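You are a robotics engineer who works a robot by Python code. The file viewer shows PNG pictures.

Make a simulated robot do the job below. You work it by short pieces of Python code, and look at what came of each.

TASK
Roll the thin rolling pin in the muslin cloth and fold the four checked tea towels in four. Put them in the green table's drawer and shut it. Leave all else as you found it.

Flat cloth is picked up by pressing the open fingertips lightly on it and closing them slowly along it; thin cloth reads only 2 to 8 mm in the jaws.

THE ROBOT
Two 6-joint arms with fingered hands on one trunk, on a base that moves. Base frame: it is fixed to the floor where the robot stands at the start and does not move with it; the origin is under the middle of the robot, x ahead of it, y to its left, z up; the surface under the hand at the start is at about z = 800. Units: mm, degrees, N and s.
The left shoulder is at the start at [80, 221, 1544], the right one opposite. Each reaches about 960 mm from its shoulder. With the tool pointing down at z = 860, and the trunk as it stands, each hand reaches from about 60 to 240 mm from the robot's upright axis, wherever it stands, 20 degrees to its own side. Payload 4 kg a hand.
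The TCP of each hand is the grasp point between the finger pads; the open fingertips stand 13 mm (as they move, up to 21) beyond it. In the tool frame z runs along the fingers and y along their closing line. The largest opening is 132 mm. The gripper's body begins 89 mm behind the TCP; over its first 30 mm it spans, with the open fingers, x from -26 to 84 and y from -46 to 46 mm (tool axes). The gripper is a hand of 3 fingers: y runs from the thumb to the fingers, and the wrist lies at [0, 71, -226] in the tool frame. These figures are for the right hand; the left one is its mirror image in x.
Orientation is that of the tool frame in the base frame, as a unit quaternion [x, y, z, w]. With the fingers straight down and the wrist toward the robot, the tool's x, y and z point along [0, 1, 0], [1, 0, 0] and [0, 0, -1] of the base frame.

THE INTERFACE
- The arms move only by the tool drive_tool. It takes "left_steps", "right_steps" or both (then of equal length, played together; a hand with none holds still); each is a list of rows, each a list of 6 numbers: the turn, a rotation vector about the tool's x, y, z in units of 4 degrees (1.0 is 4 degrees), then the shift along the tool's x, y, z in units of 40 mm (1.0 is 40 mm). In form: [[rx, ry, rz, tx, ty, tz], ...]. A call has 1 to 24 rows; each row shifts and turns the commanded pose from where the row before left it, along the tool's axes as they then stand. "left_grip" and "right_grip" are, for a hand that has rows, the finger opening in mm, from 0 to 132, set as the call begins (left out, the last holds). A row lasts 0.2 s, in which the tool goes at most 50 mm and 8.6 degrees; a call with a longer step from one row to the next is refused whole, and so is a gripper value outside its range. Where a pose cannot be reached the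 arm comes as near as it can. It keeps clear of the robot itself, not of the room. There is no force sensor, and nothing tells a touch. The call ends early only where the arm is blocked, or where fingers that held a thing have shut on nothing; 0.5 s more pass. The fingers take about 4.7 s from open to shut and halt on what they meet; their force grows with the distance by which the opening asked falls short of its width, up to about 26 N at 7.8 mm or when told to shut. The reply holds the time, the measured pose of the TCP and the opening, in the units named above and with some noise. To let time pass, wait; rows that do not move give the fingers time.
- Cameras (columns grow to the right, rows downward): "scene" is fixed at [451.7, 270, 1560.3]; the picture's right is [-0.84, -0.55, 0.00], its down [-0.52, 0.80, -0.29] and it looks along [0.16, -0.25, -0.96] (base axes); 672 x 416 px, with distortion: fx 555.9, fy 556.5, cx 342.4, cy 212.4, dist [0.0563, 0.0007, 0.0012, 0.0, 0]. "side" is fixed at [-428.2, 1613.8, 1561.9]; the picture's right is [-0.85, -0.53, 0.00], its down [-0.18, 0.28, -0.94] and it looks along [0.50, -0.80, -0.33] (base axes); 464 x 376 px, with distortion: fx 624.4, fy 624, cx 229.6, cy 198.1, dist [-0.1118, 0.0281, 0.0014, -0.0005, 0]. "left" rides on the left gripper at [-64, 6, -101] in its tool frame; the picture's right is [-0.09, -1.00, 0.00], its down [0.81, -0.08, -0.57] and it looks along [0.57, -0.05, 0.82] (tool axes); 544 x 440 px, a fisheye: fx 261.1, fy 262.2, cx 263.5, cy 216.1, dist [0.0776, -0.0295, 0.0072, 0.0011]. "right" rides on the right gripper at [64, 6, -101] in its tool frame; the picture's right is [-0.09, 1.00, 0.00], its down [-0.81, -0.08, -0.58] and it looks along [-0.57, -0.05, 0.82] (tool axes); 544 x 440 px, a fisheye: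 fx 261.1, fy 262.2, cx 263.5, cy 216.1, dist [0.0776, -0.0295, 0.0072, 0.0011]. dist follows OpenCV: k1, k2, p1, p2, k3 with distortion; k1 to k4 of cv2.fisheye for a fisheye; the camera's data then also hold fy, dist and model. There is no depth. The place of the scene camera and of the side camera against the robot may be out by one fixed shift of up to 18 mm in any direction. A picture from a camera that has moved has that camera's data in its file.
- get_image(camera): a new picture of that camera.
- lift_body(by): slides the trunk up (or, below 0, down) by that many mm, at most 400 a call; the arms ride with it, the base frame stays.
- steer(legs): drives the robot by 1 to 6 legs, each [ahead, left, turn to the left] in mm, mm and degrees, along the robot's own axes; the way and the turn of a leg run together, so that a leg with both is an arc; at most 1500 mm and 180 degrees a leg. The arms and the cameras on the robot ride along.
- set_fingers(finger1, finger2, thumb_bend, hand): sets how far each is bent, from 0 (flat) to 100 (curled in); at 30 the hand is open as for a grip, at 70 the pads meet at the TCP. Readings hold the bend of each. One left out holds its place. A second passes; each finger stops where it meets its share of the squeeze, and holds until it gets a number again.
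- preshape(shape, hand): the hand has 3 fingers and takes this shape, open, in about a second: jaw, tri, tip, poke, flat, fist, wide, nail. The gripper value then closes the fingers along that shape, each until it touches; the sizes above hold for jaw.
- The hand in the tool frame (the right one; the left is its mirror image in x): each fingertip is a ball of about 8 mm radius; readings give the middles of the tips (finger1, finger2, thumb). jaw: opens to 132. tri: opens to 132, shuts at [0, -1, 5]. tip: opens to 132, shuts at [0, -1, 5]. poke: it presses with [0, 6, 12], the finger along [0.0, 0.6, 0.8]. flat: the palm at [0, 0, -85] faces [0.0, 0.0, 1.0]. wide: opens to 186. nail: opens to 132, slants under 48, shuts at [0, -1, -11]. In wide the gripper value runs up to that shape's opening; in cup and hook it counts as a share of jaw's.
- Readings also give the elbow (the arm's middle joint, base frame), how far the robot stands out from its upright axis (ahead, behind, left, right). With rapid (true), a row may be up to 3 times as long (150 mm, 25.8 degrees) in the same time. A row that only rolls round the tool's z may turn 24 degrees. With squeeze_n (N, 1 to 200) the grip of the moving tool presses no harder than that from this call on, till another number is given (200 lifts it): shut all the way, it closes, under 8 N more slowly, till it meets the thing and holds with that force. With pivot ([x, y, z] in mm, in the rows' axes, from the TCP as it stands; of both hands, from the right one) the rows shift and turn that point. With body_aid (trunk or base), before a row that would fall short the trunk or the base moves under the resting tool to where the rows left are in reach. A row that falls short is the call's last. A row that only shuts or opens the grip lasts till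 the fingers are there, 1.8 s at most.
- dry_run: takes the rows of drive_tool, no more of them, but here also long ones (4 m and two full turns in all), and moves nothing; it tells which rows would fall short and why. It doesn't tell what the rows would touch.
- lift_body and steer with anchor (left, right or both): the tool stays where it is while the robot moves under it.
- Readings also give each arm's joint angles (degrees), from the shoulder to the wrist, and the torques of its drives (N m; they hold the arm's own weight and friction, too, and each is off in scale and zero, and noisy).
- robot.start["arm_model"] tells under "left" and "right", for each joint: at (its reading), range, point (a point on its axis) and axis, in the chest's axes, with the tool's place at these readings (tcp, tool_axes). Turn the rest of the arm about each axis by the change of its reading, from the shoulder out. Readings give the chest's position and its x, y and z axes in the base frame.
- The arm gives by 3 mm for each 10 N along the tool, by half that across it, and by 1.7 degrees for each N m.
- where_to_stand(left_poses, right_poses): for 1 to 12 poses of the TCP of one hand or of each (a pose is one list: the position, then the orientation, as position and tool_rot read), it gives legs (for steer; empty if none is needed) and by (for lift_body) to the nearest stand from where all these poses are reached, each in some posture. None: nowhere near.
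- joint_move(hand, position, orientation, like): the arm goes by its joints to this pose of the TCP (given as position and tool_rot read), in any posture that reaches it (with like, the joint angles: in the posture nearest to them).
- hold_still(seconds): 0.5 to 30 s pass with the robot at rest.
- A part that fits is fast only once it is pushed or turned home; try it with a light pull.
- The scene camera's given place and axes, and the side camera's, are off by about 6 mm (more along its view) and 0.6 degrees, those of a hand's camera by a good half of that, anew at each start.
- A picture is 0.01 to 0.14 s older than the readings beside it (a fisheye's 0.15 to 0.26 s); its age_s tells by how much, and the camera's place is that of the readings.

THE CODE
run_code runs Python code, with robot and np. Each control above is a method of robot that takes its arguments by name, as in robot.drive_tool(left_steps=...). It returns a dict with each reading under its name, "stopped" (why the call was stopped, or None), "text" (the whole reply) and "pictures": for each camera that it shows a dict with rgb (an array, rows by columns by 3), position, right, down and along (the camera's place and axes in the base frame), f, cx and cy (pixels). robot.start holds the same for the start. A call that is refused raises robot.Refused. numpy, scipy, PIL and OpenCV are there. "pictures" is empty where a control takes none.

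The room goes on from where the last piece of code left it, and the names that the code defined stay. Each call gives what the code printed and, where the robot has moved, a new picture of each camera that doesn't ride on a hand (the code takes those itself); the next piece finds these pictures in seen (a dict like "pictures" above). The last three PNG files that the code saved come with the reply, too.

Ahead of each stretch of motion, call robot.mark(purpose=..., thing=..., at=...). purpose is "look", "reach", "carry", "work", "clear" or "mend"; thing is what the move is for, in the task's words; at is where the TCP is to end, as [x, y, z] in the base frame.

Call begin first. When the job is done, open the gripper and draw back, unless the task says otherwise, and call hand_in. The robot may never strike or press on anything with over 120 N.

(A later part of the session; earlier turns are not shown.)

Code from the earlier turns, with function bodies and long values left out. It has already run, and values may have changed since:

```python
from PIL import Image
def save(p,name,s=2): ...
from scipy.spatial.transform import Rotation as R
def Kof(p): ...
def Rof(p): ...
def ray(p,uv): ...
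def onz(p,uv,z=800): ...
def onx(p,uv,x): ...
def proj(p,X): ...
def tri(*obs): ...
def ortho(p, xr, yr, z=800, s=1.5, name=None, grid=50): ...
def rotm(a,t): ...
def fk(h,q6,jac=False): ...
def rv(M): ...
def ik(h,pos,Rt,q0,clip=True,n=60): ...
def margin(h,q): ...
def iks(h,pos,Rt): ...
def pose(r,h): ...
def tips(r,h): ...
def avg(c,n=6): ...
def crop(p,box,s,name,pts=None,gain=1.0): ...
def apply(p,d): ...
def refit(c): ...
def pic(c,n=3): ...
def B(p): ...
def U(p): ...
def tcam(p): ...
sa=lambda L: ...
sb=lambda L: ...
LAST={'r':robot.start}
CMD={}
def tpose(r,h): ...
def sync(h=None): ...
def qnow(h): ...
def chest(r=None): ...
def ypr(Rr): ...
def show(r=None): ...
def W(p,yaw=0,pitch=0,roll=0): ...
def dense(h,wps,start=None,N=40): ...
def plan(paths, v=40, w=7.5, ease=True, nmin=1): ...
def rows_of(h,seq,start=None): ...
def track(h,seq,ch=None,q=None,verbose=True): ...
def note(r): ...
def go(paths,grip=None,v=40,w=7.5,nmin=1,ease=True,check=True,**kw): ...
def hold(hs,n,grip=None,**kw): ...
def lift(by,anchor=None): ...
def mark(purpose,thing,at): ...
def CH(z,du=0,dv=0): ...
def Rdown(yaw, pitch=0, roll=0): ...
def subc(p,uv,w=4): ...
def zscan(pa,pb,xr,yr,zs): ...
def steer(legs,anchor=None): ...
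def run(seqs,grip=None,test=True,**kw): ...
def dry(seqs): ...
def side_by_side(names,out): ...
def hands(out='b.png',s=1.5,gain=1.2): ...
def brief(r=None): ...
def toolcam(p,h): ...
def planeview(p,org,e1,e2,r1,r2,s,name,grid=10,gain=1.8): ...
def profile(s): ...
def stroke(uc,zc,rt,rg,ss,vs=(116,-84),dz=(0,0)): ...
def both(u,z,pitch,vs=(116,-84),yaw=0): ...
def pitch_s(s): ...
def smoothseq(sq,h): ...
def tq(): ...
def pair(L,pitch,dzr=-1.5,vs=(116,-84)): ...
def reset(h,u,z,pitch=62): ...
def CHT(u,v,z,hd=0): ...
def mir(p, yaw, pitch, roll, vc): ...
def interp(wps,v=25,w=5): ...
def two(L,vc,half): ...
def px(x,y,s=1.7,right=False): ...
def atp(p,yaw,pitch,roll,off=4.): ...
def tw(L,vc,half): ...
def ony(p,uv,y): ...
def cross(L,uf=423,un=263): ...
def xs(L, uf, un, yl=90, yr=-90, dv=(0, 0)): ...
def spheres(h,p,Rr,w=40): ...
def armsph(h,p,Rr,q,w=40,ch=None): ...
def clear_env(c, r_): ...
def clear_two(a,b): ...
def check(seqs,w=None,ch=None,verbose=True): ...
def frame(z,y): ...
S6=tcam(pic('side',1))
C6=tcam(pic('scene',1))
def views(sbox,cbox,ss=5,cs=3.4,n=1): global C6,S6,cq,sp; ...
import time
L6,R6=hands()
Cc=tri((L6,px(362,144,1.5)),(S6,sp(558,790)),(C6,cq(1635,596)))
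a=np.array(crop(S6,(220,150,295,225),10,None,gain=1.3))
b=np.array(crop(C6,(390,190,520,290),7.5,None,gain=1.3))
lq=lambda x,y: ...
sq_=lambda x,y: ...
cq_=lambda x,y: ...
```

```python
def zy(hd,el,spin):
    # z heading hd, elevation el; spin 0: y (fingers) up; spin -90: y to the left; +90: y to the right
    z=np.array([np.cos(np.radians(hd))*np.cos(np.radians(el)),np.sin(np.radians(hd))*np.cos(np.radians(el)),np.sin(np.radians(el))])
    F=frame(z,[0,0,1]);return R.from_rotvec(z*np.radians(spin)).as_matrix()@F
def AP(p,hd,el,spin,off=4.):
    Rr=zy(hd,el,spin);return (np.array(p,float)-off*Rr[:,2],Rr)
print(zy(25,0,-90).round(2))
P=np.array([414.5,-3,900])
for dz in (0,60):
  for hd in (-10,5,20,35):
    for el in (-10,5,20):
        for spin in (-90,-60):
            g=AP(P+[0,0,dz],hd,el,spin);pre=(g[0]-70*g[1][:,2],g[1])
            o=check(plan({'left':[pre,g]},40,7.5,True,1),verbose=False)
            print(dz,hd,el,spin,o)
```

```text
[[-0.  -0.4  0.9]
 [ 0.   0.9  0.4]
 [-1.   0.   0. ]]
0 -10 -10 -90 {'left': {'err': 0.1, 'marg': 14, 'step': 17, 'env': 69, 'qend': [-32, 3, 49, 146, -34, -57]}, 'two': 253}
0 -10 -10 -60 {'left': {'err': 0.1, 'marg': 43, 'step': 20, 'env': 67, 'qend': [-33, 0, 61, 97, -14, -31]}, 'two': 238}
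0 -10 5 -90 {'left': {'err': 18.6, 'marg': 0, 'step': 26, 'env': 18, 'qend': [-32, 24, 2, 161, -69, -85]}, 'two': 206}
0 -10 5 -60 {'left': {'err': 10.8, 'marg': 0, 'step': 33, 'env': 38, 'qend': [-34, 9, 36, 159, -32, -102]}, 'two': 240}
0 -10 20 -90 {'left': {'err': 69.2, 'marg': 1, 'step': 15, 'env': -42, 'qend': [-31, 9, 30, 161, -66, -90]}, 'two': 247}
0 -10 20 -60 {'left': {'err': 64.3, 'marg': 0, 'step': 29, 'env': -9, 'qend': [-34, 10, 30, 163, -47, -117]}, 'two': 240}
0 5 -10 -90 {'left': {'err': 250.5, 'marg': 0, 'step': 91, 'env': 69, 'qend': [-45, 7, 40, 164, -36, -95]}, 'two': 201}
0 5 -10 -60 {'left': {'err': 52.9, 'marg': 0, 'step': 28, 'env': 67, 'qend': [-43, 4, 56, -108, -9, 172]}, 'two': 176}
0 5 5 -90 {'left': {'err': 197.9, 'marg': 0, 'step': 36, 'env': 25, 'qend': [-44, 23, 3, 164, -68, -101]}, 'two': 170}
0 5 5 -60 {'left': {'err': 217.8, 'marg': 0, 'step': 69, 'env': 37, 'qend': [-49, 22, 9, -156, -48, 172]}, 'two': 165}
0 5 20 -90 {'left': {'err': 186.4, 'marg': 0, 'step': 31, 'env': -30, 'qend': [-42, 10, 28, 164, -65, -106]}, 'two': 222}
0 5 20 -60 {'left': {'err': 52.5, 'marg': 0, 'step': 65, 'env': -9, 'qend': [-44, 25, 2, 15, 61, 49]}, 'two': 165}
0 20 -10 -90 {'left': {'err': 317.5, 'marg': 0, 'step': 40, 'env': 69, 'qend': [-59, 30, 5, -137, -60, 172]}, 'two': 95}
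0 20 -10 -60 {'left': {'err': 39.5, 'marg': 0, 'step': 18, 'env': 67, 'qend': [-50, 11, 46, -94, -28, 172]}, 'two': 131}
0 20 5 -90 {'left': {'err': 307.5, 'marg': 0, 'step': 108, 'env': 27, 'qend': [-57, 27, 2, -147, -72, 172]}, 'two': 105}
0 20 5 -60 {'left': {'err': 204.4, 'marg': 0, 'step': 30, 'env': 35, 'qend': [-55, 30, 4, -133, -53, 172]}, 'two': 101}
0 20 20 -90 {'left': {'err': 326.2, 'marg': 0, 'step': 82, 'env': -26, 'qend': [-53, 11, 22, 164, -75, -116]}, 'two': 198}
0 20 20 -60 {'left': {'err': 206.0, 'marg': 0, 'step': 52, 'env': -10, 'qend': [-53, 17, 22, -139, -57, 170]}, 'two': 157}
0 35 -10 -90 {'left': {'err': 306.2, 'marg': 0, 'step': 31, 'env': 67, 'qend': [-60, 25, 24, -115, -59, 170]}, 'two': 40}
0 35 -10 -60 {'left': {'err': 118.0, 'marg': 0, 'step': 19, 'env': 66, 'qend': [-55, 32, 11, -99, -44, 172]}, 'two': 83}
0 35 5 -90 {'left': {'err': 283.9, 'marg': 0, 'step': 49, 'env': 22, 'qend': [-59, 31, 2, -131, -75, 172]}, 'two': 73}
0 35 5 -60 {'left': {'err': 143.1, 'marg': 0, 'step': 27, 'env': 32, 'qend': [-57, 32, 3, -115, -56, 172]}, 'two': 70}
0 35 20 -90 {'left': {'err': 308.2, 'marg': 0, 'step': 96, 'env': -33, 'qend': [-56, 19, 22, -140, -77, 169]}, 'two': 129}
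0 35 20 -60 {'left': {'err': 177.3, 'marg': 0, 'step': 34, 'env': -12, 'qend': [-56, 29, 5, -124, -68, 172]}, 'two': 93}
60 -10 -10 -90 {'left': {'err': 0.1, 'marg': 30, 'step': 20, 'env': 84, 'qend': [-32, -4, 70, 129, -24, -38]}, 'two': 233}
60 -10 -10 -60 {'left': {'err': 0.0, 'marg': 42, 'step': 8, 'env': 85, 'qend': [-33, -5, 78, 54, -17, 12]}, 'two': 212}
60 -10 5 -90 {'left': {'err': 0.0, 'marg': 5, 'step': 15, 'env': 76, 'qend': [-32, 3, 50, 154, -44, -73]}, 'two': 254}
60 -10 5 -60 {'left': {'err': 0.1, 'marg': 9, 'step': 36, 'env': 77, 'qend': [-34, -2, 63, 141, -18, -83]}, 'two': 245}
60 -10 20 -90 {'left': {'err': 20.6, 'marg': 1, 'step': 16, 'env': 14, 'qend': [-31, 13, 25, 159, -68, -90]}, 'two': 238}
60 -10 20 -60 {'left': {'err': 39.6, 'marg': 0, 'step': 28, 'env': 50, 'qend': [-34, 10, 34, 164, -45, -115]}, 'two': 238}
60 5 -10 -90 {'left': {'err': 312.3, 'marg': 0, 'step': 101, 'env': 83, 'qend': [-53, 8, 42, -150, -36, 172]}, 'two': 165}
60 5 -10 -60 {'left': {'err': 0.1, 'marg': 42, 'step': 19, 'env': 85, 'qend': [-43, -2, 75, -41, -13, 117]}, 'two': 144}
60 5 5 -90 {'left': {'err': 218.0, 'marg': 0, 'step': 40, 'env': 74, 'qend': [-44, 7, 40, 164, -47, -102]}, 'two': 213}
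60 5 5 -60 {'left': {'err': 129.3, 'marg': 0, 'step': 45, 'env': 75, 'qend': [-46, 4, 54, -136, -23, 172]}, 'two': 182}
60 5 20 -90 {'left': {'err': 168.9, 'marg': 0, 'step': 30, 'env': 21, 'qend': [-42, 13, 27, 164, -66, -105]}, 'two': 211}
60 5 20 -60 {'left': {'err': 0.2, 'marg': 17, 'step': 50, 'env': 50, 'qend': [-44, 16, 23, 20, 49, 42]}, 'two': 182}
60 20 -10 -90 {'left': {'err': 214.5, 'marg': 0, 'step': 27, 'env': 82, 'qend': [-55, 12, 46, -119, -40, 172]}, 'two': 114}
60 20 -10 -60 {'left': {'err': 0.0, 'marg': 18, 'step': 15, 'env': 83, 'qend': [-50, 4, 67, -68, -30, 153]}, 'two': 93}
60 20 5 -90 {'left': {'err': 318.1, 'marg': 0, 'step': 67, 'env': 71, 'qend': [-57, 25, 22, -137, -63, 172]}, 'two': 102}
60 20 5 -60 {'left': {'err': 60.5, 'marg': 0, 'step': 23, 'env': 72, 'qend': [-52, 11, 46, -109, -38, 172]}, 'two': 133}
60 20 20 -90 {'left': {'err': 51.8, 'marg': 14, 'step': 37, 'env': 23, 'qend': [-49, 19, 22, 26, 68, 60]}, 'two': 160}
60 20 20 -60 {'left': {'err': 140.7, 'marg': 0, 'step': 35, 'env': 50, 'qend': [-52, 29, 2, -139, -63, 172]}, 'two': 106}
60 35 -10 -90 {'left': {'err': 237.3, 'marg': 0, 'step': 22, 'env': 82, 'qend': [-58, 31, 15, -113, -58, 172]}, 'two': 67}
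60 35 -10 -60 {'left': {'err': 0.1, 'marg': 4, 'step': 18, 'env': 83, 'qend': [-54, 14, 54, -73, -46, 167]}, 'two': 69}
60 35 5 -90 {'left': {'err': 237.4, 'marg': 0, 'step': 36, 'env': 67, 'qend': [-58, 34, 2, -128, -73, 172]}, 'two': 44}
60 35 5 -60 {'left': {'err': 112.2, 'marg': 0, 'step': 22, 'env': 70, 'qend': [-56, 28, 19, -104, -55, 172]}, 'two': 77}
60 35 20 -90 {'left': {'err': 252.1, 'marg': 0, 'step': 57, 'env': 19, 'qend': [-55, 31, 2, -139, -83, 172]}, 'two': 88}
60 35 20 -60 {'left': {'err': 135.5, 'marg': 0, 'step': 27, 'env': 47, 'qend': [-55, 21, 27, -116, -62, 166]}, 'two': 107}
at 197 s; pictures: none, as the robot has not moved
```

```python
P=np.array([414.5,-2,900])
g=AP(P,-11,-10,-80);pre=(g[0]-65*g[1][:,2]+[0,-8,0],g[1])
sq=plan({'left':[pre,g]},38,7.5,True,1);check(sq);print(len(sq['left']))
mark('reach','blue tea towel',g[0])
run(sq,{'left':60})
L7=tcam(pic('left',1));crop(L7,(0,0,544,440),1.5,'a.png',gain=1.2)
show()
```

```text
{'left': {'err': 0.1, 'marg': 28, 'step': 19, 'env': 70, 'qend': [-31, 2, 54, 132, -28, -52]}, 'two': 254}
16
L pos [410.7  -1.3 901.3] err [ 0.  -0.1  0.6] aerr [-0.1  0.1 -0.1] w 60.0 q [-31.   1.  55. 132. -27. -51.] tips [[-11.7, 38.3, 4.8], [11.7, 37.8, 5.4], [-0.6, -39.8, 4.2]]
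R pos [ 415.7  -44.1 1375.2] err [0.7 0.9 0.2] aerr [ 0.1  0.1 -0.1] w 5.8 q [ -7.   1. 146.  14. -95. -10.] tips [[12.3, 4.9, 2.1], [-12.5, 8.5, 1.4], [0.1, -1.9, -0.4]]
t 200.8 chest [-132.9   47.1 1549.7] base [-140.5, 23.6, 9.8] stopped None
at 201 s; pictures: scene, side, a.png
```

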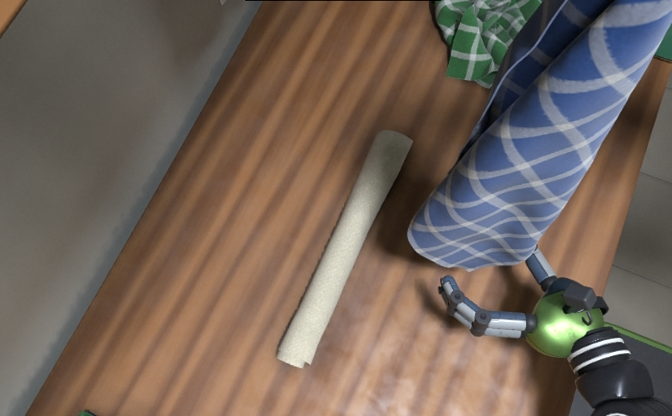

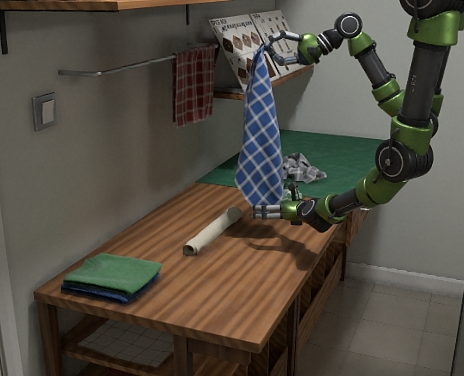

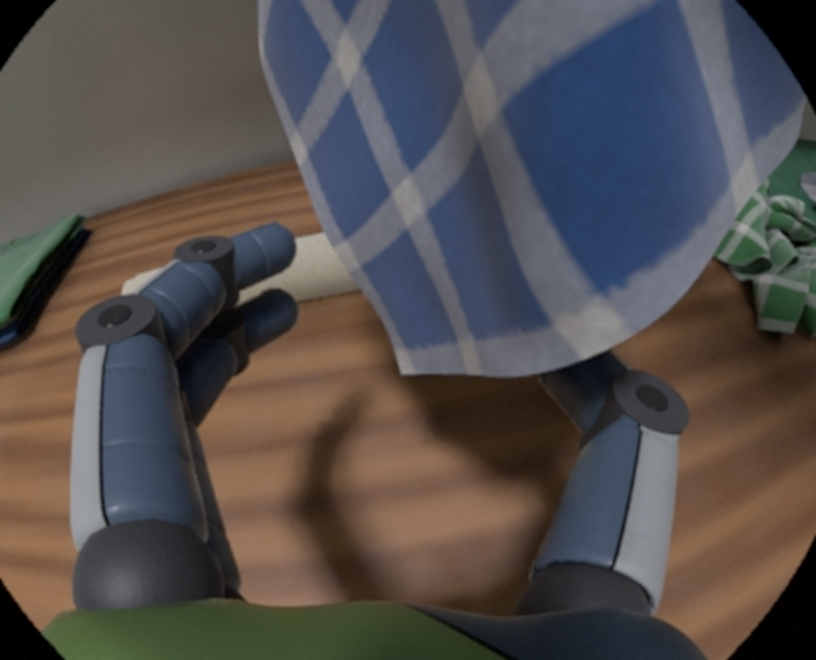

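```python
print(LAST['r']['time_s'], LAST['r']['left_width'])
print('tip should be at', proj(L7,[Cc[0]])*1.5)
mark('reach','blue tea towel',CMD['left'][0])
hold(['left'],1,{'left':0})
show()
L7=tcam(pic('left',1));crop(L7,(0,0,544,440),1.5,'a.png',gain=1.2)
```

```text
200.8 60.0
tip should be at [[396.8 353.5]]
L pos [411.   -1.3 901.4] err [ 0.3 -0.   0.7] aerr [-0.1  0.1 -0.1] w 0.0 q [-31.   1.  55. 132. -27. -51.] tips [[-12.0, 5.2, 5.8], [13.0, 3.1, 5.3], [0.3, -5.3, 3.9]]
R pos [ 416.1  -44.2 1375. ] err [ 1.1  0.8 -0. ] aerr [ 0.   0.1 -0.1] w 5.8 q [ -7.   1. 146.  14. -95. -10.] tips [[12.3, 4.9, 2.1], [-12.5, 8.5, 1.4], [0.1, -1.9, -0.4]]
t 204.1 chest [-132.6   47.1 1549.7] base [-140.5, 23.6, 9.8] stopped None
at 205 s; pictures: scene, side, a.png
```

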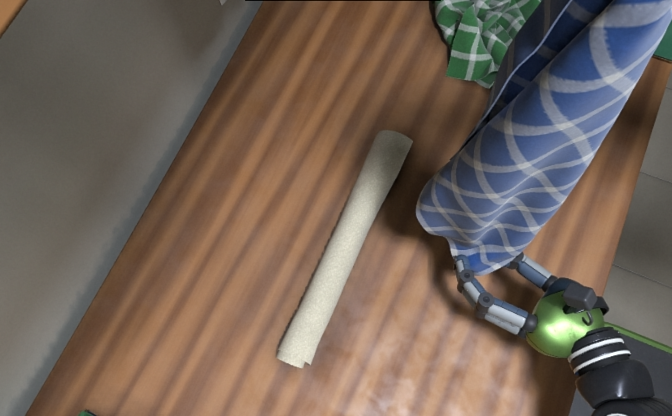

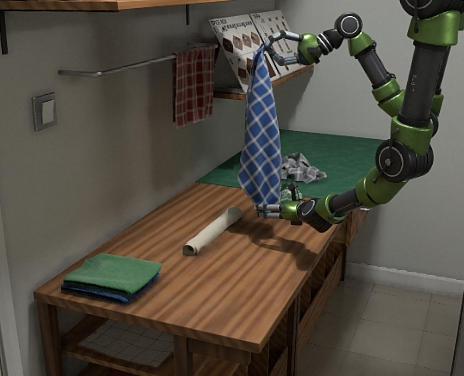

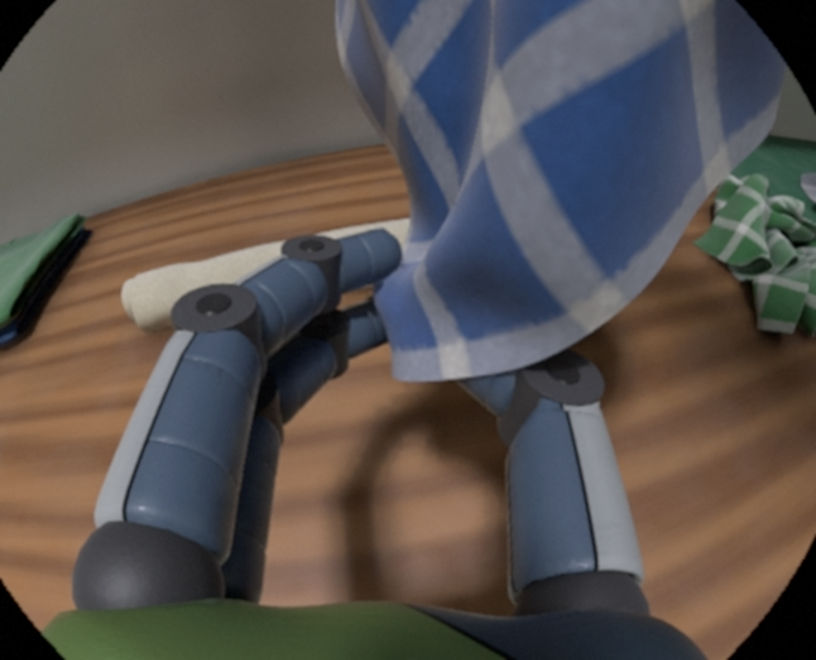

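```python
pl=[AP((425,120,1100),-12,-5,-55),AP((445,185,1300),-12,0,-25),AP((450,125,1410),-15,4,0)]
pr=[W((415,-120,1365),22,90),W((410,-185,1290),18,82),W((395,-140,1110),15,62)]
sq=plan({'left':pl,'right':pr},38,7.5,True,1);check(sq,{'left':0,'right':0});print(len(sq['left']))
print([round(np.linalg.norm(a[0]-b[0])) for a,b in zip(sq['left'],sq['right'])])
mark('work','blue tea towel',pl[-1][0])
run(sq)
show()
L7,R7=hands()
```

```text
{'left': {'err': 0.2, 'marg': 5, 'step': 20, 'env': 85, 'qend': [-16, 9, 142, -1, -97, 1]}, 'right': {'err': 0.3, 'marg': 1, 'step': 4, 'env': 159, 'qend': [2, -11, 125, 6, -93, -15]}, 'two': 234}
19
[463, 439, 418, 399, 382, 368, 358, 351, 348, 351, 358, 367, 372, 373, 376, 381, 390, 399, 404]
L pos [ 447.3  126.5 1410.5] err [1.1 0.5 0.8] aerr [-0.2 -0.1 -0.2] w 0.0 q [-16.   8. 143.  -1. -97.   1.] tips [[-11.6, 4.4, 4.8], [13.0, 3.1, 5.3], [-0.8, -4.7, 4.5]]
R pos [ 395.8 -139.4 1110.1] err [0.8 0.6 0.1] aerr [-0.   0.3 -0.2] w 4.4 q [  2. -12. 126.   6. -93. -15.] tips [[11.4, 6.1, 2.9], [-12.5, 7.8, 2.5], [-0.2, -1.5, -0.6]]
t 210.0 chest [-132.6   47.1 1549.7] base [-140.5, 23.6, 9.8] stopped None
at 210 s; pictures: scene, side, b.png
```

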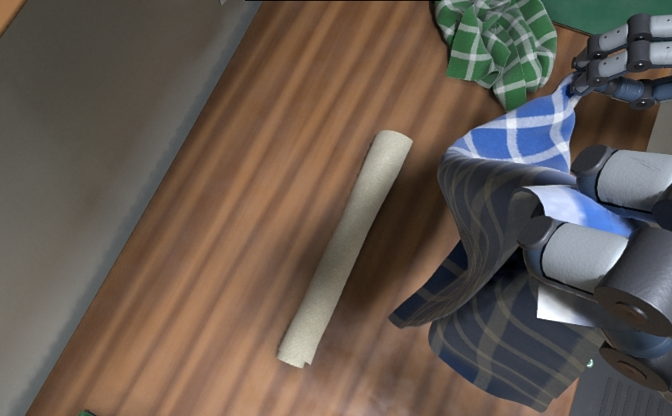

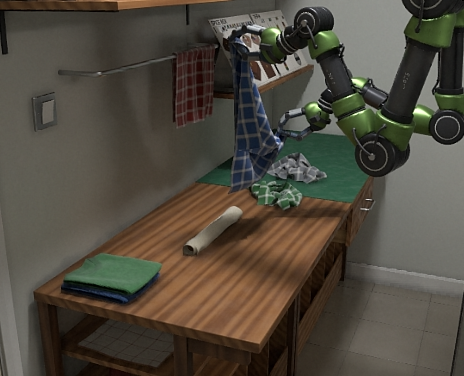

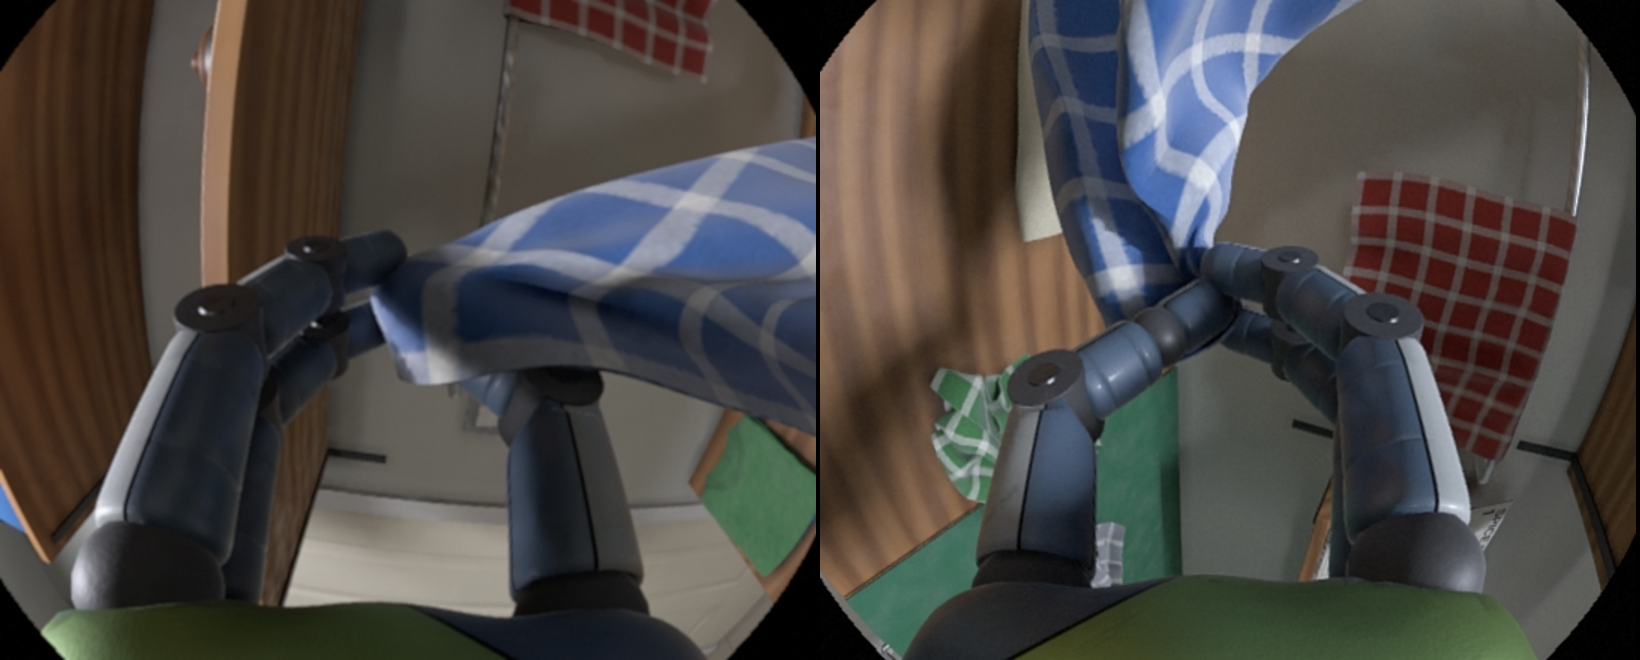

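```python
g=W((315,-120,1110),30,72)
sq=plan({'right':[g]},22,7.5,True,7);check(sq)
sq={'right':[CMD['right']]*2+sq['right']}
mark('clear','blue tea towel',g[0])
run(sq,{'right':60})
time.sleep(2.2)
L7,R7=hands()
views((170,10,370,250),(272,0,672,416),ss=4,cs=2.3)
```

```text
{'right': {'err': 0.2, 'marg': 16, 'step': 5, 'env': 257, 'qend': [12, -26, 131, 21, -80, -41]}, 'two': 240}
at 219 s; pictures: scene, side, b.png, c.png
```

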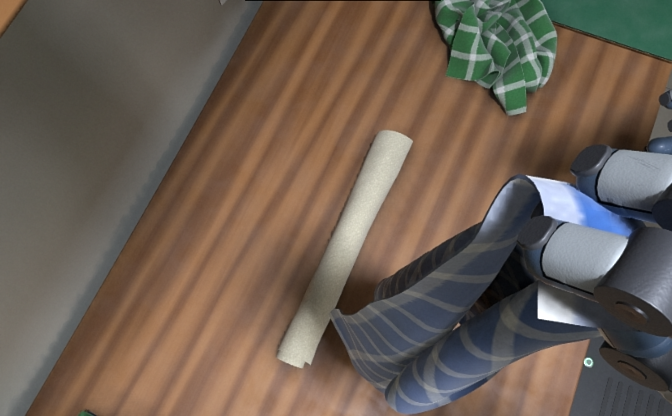

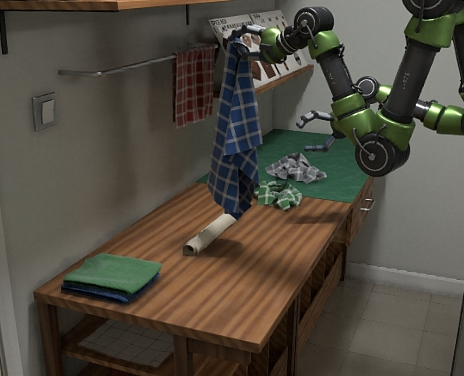

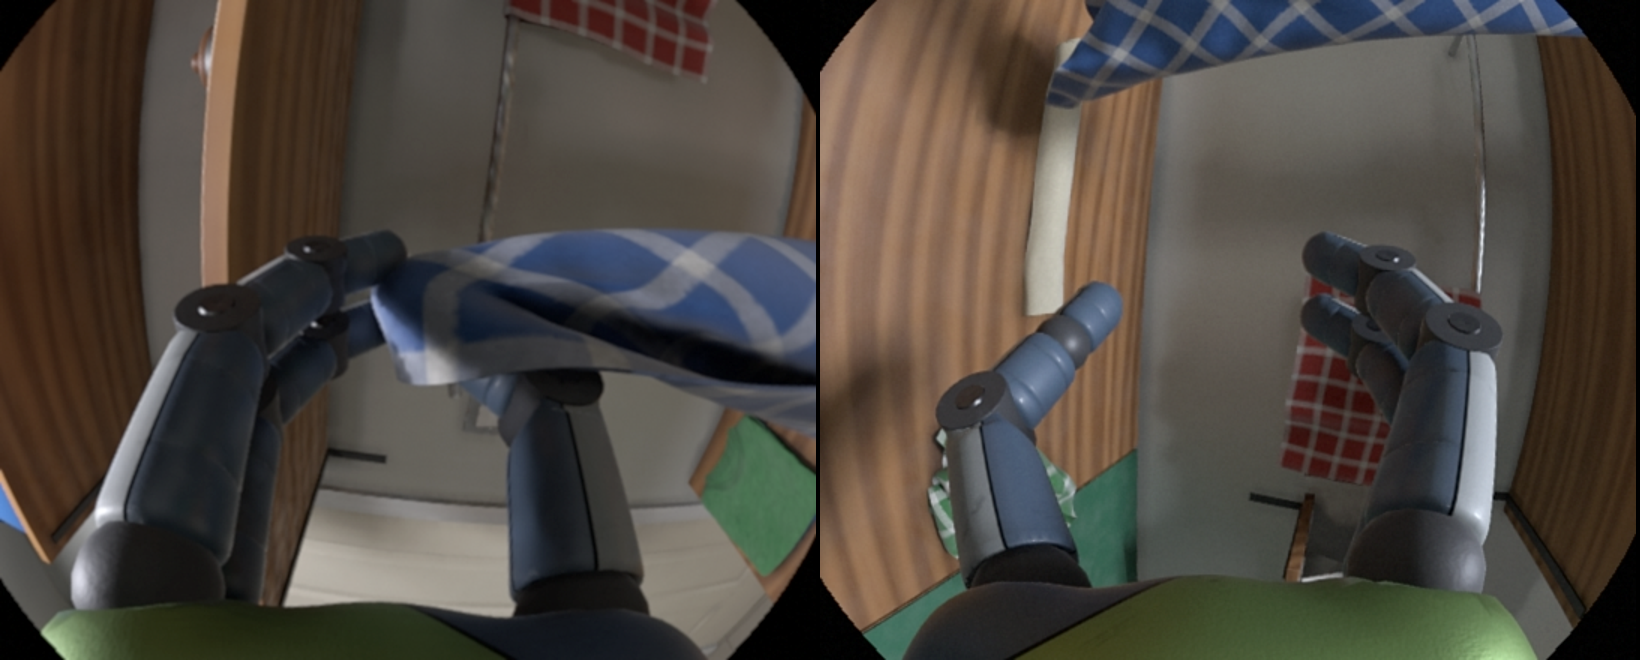

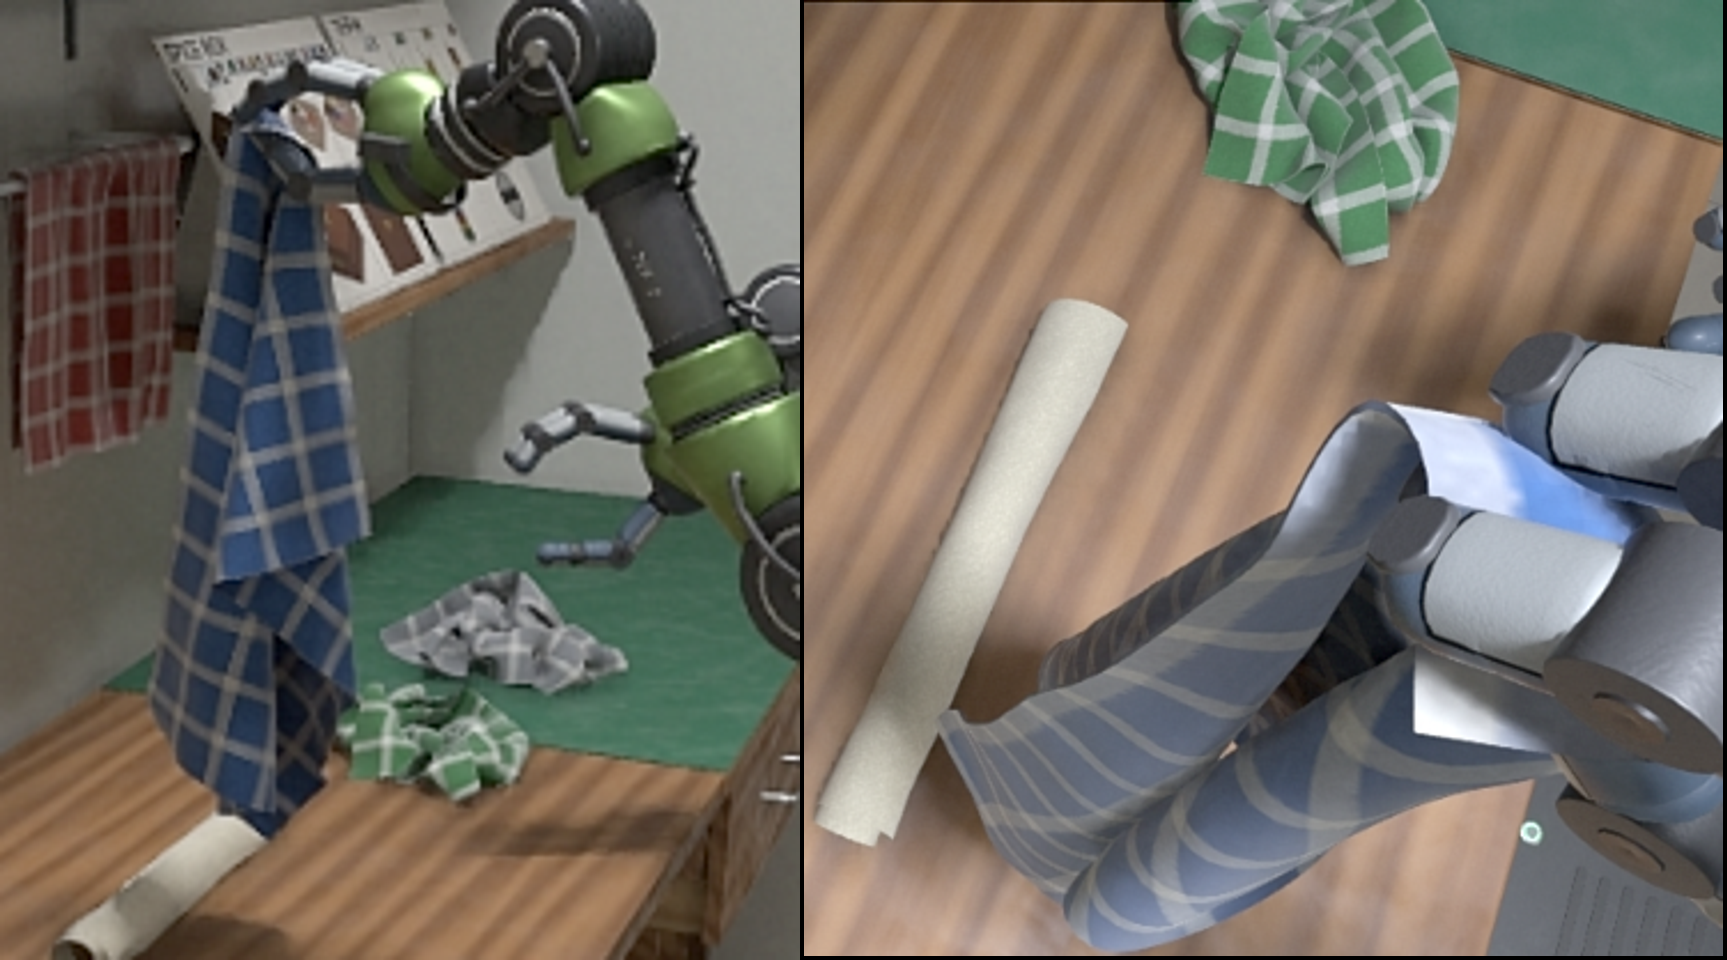

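```python
S6=tcam(pic('side',4));C6=tcam(pic('scene',3))
a=np.array(crop(S6,(200,30,280,230),5,None,gain=1.5));b=np.array(crop(C6,(320,216,620,416),5,None,gain=1.7))
Image.fromarray(np.concatenate([a,b],1)).save('c.png')
sA=(170+218/4-.5,10+582/4-.5)
for v in (80,100,120,140,160,180,200):
    X=ony(S6,sA,v)[0];print(X.round(0),np.linalg.norm(X-CMD['left'][0]).round(0),((proj(C6,[X])[0]-[320,216])*5+[400,0]).round(0))
```

```text
[ 496.   80. 1081.] 336.0 [723. 272.]
[ 488.  100. 1087.] 326.0 [727. 393.]
[ 480.  120. 1093.] 319.0 [730. 522.]
[ 471.  140. 1099.] 312.0 [734. 659.]
[ 463.  160. 1105.] 307.0 [738. 803.]
[ 455.  180. 1111.] 304.0 [742. 958.]
[ 447.  200. 1117.] 302.0 [ 747. 1122.]
at 219 s; pictures: c.png
```

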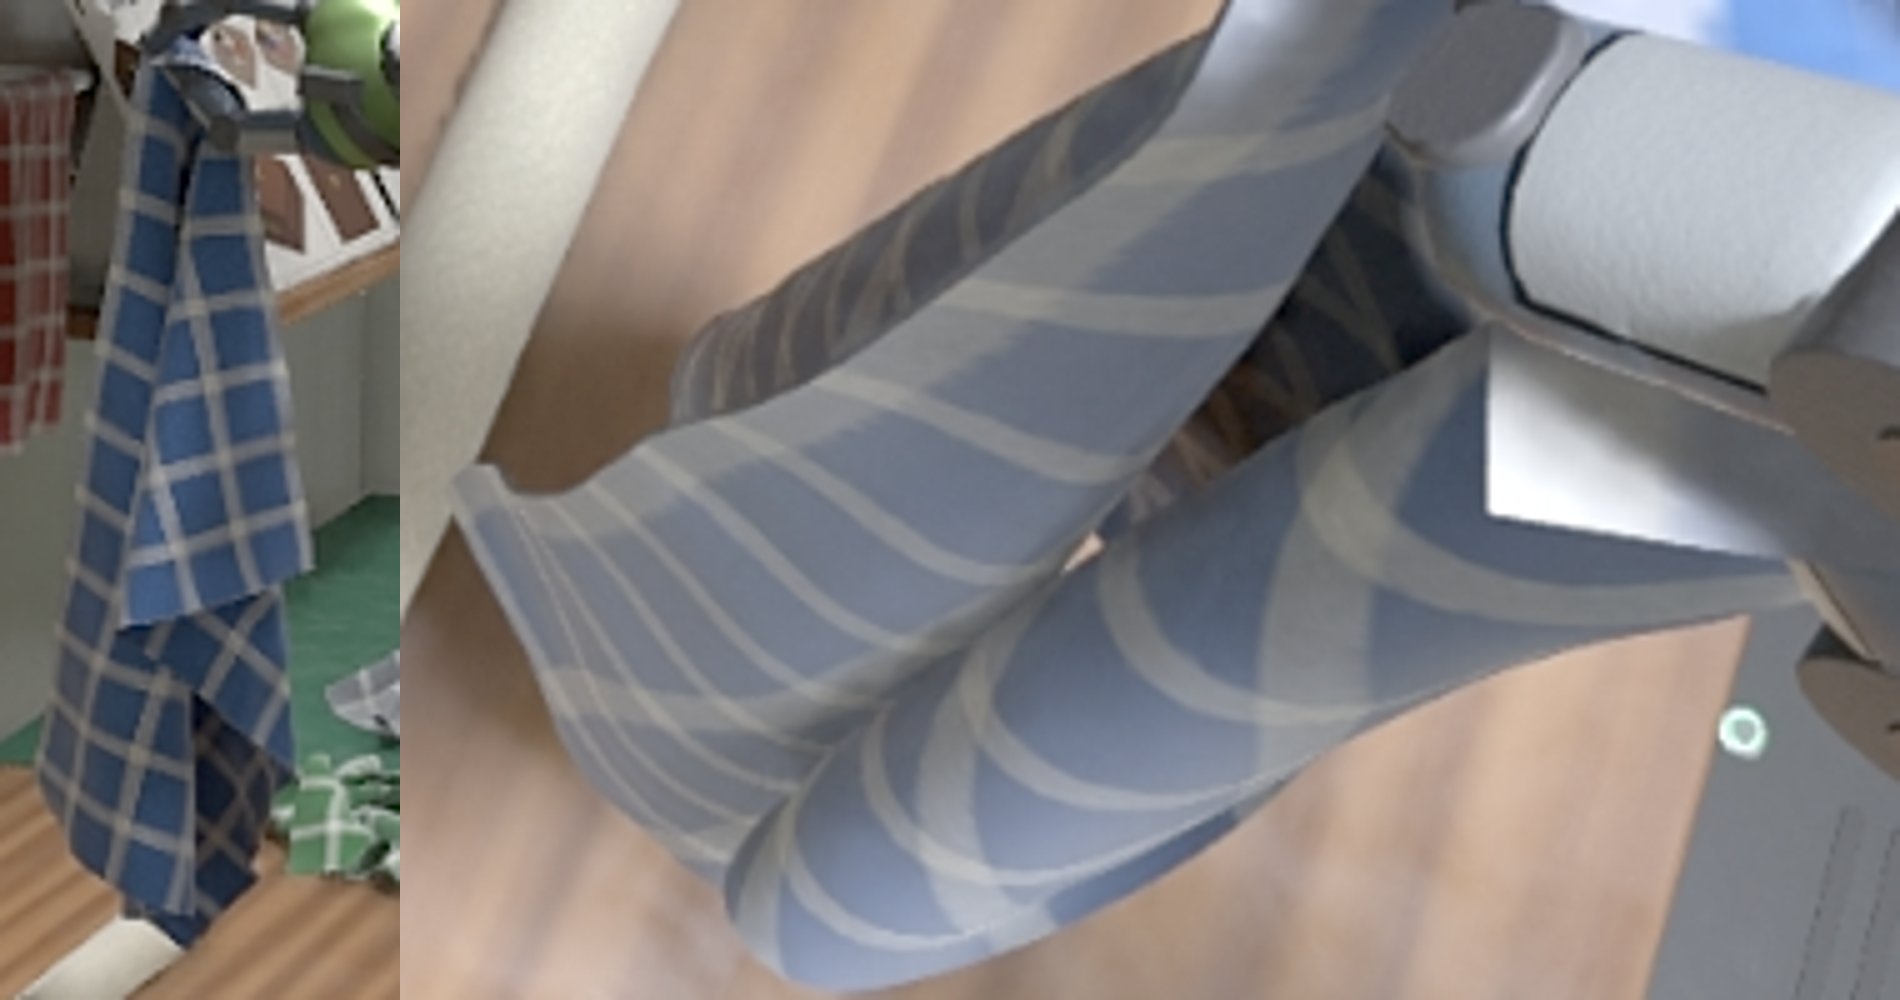

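```python
sA=(200+315/5-.5,30+565/5-.5)
for v in (60,80,100,120,140,160,180):
    X=ony(S6,sA,v)[0];print(X.round(0),np.linalg.norm(X-CMD['left'][0]).round(0),((proj(C6,[X])[0]-[320,216])*5+[400,0]).round(0), (proj(R7,[X])[0]).round(0))
a=np.array(crop(S6,(215,95,275,175),12,None,gain=1.6));R7=tcam(pic('right',2));b=np.array(crop(R7,(120,0,540,120),2.4,None,gain=1.5))
Image.fromarray(np.concatenate([a,np.pad(b,((0,len(a)-len(b)),(0,0),(0,0)))],1)).save('c.png')
```

```text
[ 388.   60. 1124.] 299.0 [1451.  378.] [324. -16.]
[ 382.   80. 1129.] 291.0 [1466.  514.] [329. -38.]
[ 375.  100. 1135.] 285.0 [1482.  660.] [334. -59.]
[ 368.  120. 1140.] 281.0 [1500.  814.] [339. -78.]
[ 361.  140. 1146.] 278.0 [1519.  979.] [343. -97.]
[ 355.  160. 1151.] 276.0 [1540. 1155.] [ 347. -114.]
[ 348.  180. 1157.] 277.0 [1563. 1344.] [ 351. -130.]
at 219 s; pictures: c.png
```

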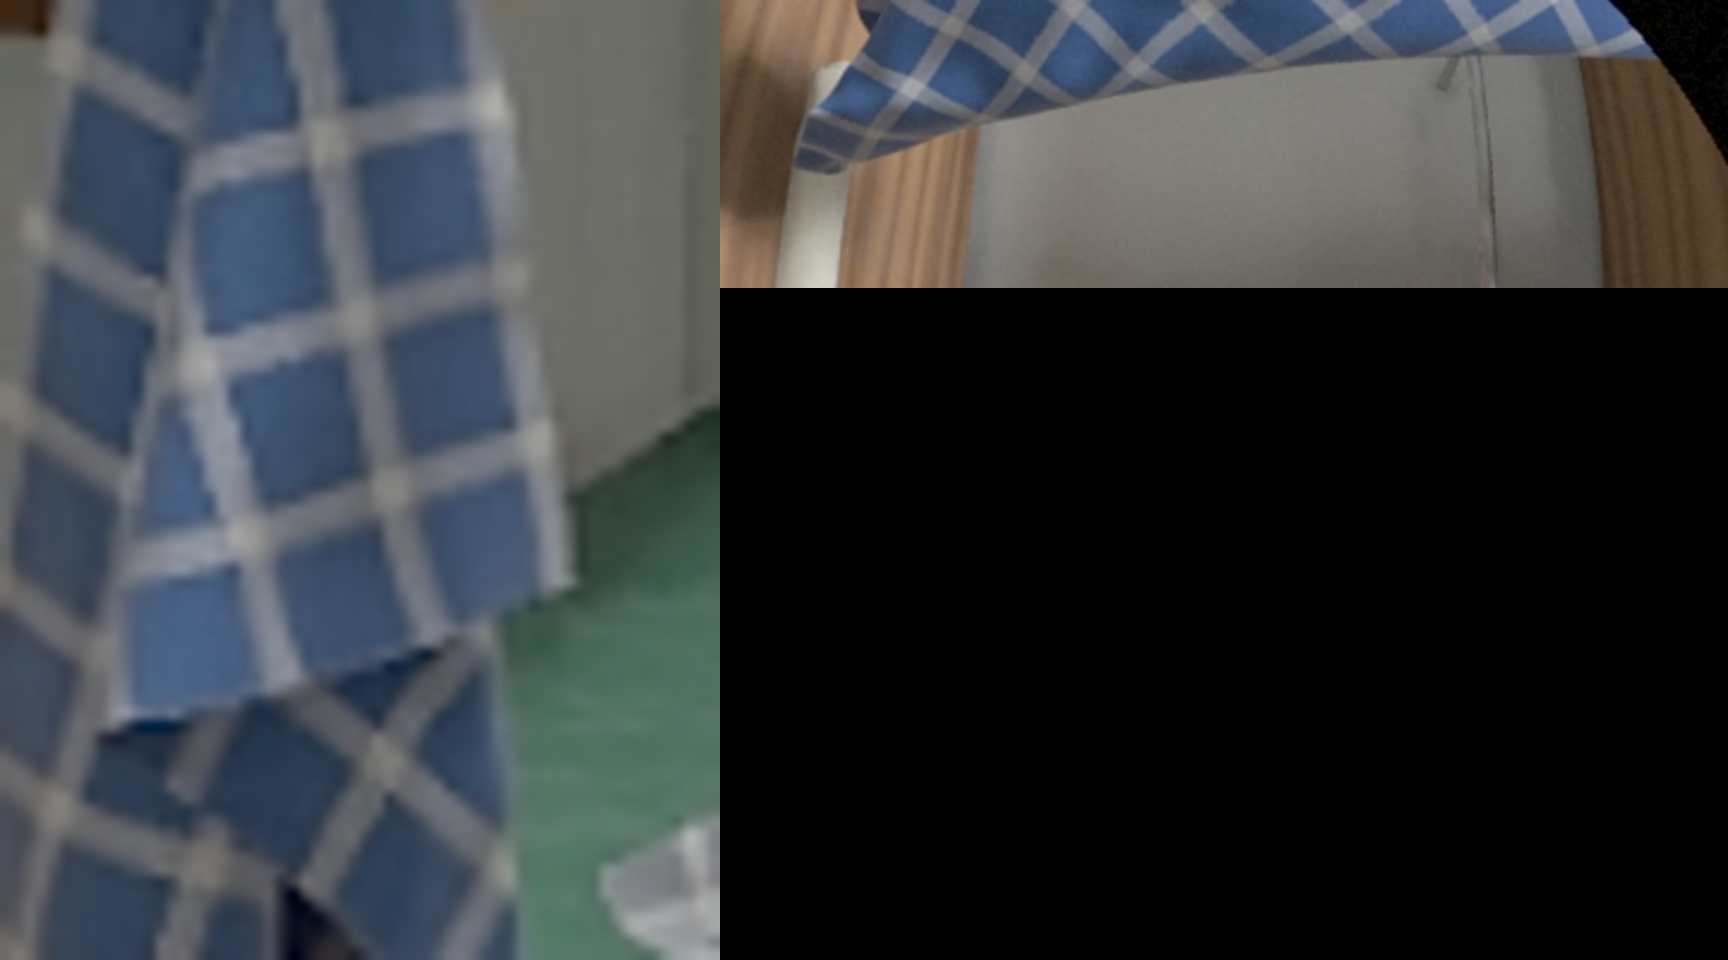

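```python
A0=np.array([382,80,1129.])
g=AP(A0+[14,14,16],40,0,85);pre=(g[0]-100*g[1][:,2],g[1])
sq=plan({'right':[pre]},38,7.5,True,1);check(sq);print(len(sq['right']))
check(plan({'right':[pre,g]},38,7.5,True,1))
mark('reach','blue tea towel',g[0])
run(sq,{'right':44})
R7=tcam(pic('right',2));crop(R7,(0,0,544,440),2,'a.png',gain=1.4)
S6=tcam(pic('side',3))
```

```text
{'right': {'err': 0.0, 'marg': 17, 'step': 6, 'env': 258, 'qend': [0, -21, 111, 87, -80, -3]}, 'two': 207}
13
{'right': {'err': 0.0, 'marg': 16, 'step': 6, 'env': 259, 'qend': [-11, -8, 100, 86, -69, 0]}, 'two': 167}
at 222 s; pictures: scene, side, a.png
```

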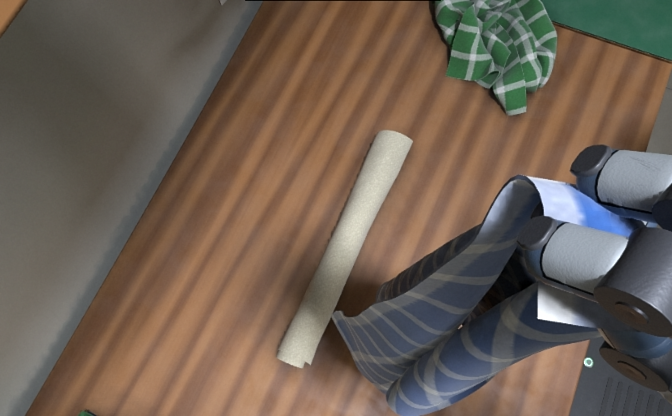

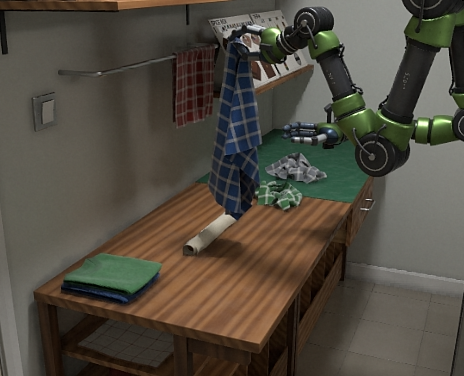

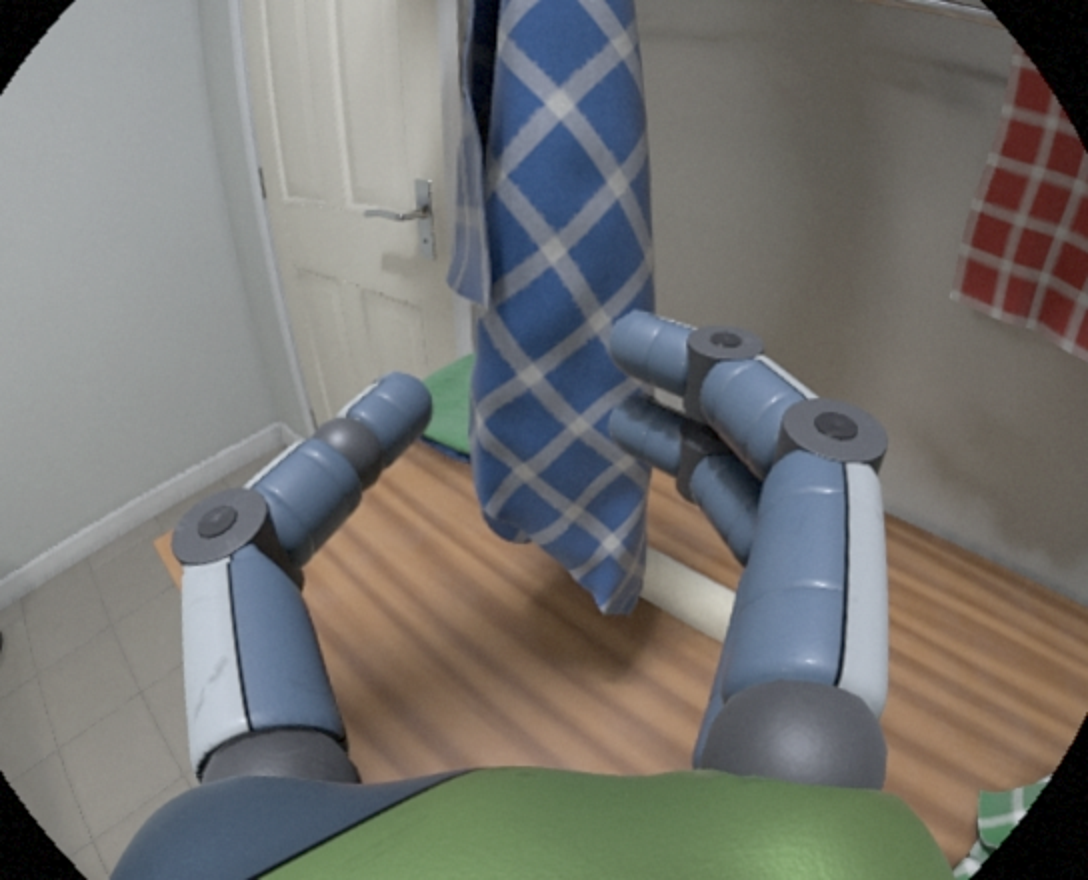

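```python
a=np.array(crop(R7,(190,0,350,200),5,None,gain=1.5));b=np.array(crop(S6,(215,95,275,195),10,None,gain=1.6))
Image.fromarray(np.concatenate([a,b],1)).save('c.png')
print(tri((R7,(487/2-.5,307/2-.5)),(S6,sA)), tri((R7,(448/2-.5,283/2-.5)),(S6,(215+270/12,95+690/12))))
print(R7['position'])
```

```text
(array([ 376.1,   97.2, 1134.2]), [0.3, 0.3]) (array([ 420.3,  169.2, 1118.3]), [0.9, 0.9])
[ 240.3  -37.6 1209. ]
at 222 s; pictures: c.png
```

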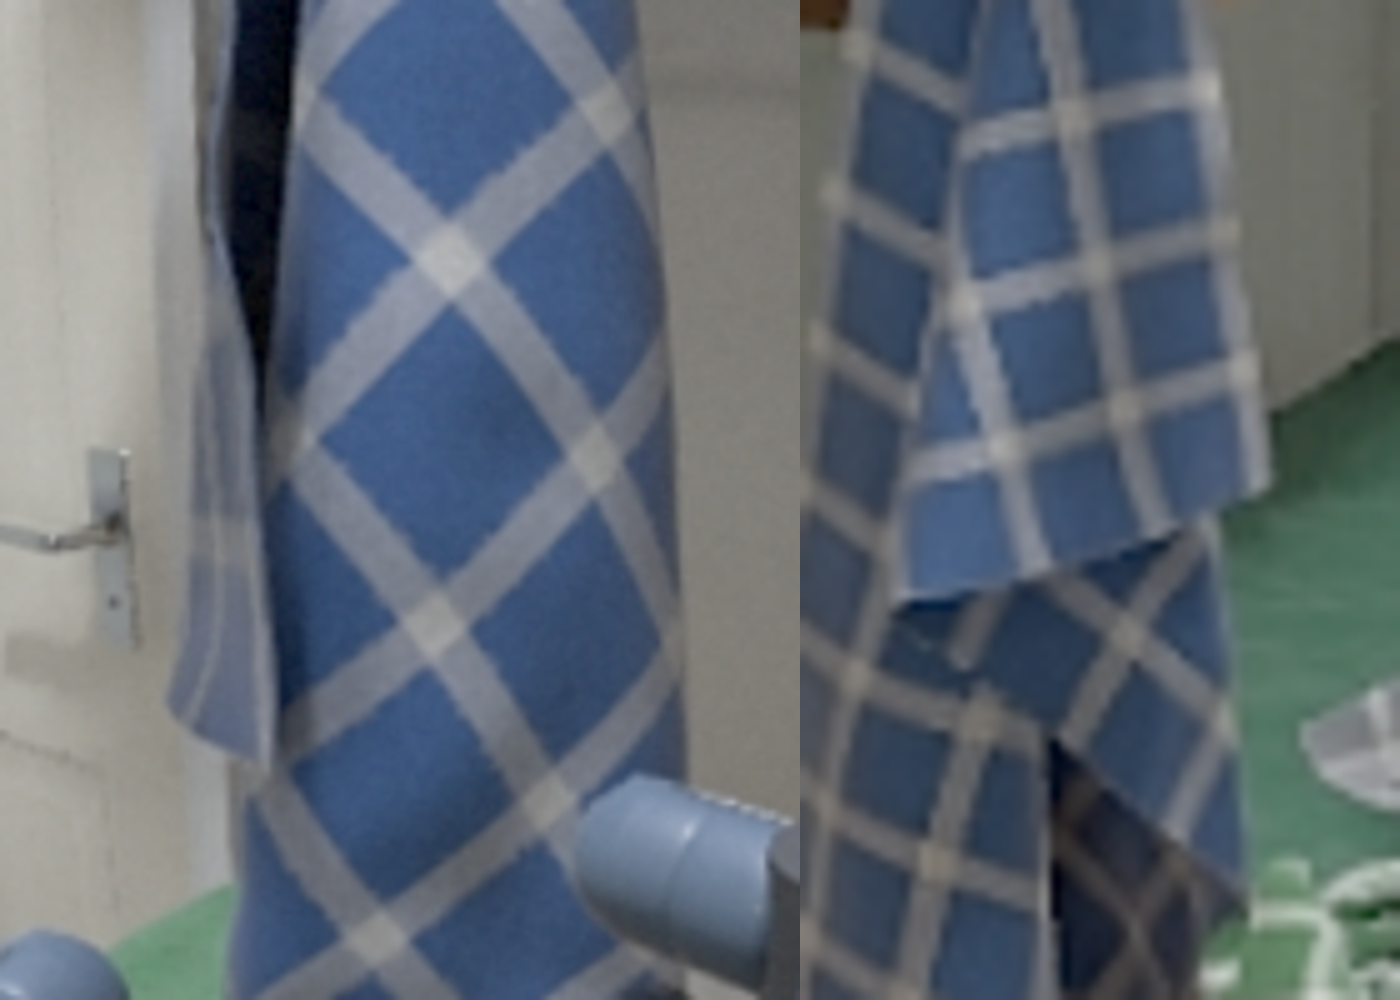

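```python
print(tri((R7,(190+255/5-.5,530/5-.5)),(S6,(215+44.3-.5,95+37.2-.5))))
P=np.array([386.,115,1152])
g=AP(P,53,-3,87);pre=(g[0]-50*g[1][:,2],g[1])
sq=plan({'right':[pre,g]},26,7.5,True,1);check(sq);print(len(sq['right']))
mark('reach','blue tea towel',g[0])
run(sq,{'right':30})
R7=tcam(pic('right',2));crop(R7,(0,0,544,440),2,'a.png',gain=1.4)
```

```text
(array([ 384.5,  106.8, 1167.1]), [1.7, 1.7])
{'right': {'err': 0.1, 'marg': 25, 'step': 5, 'env': 293, 'qend': [-10, -2, 98, 85, -84, 5]}, 'two': 152}
6
at 225 s; pictures: scene, side, a.png
```

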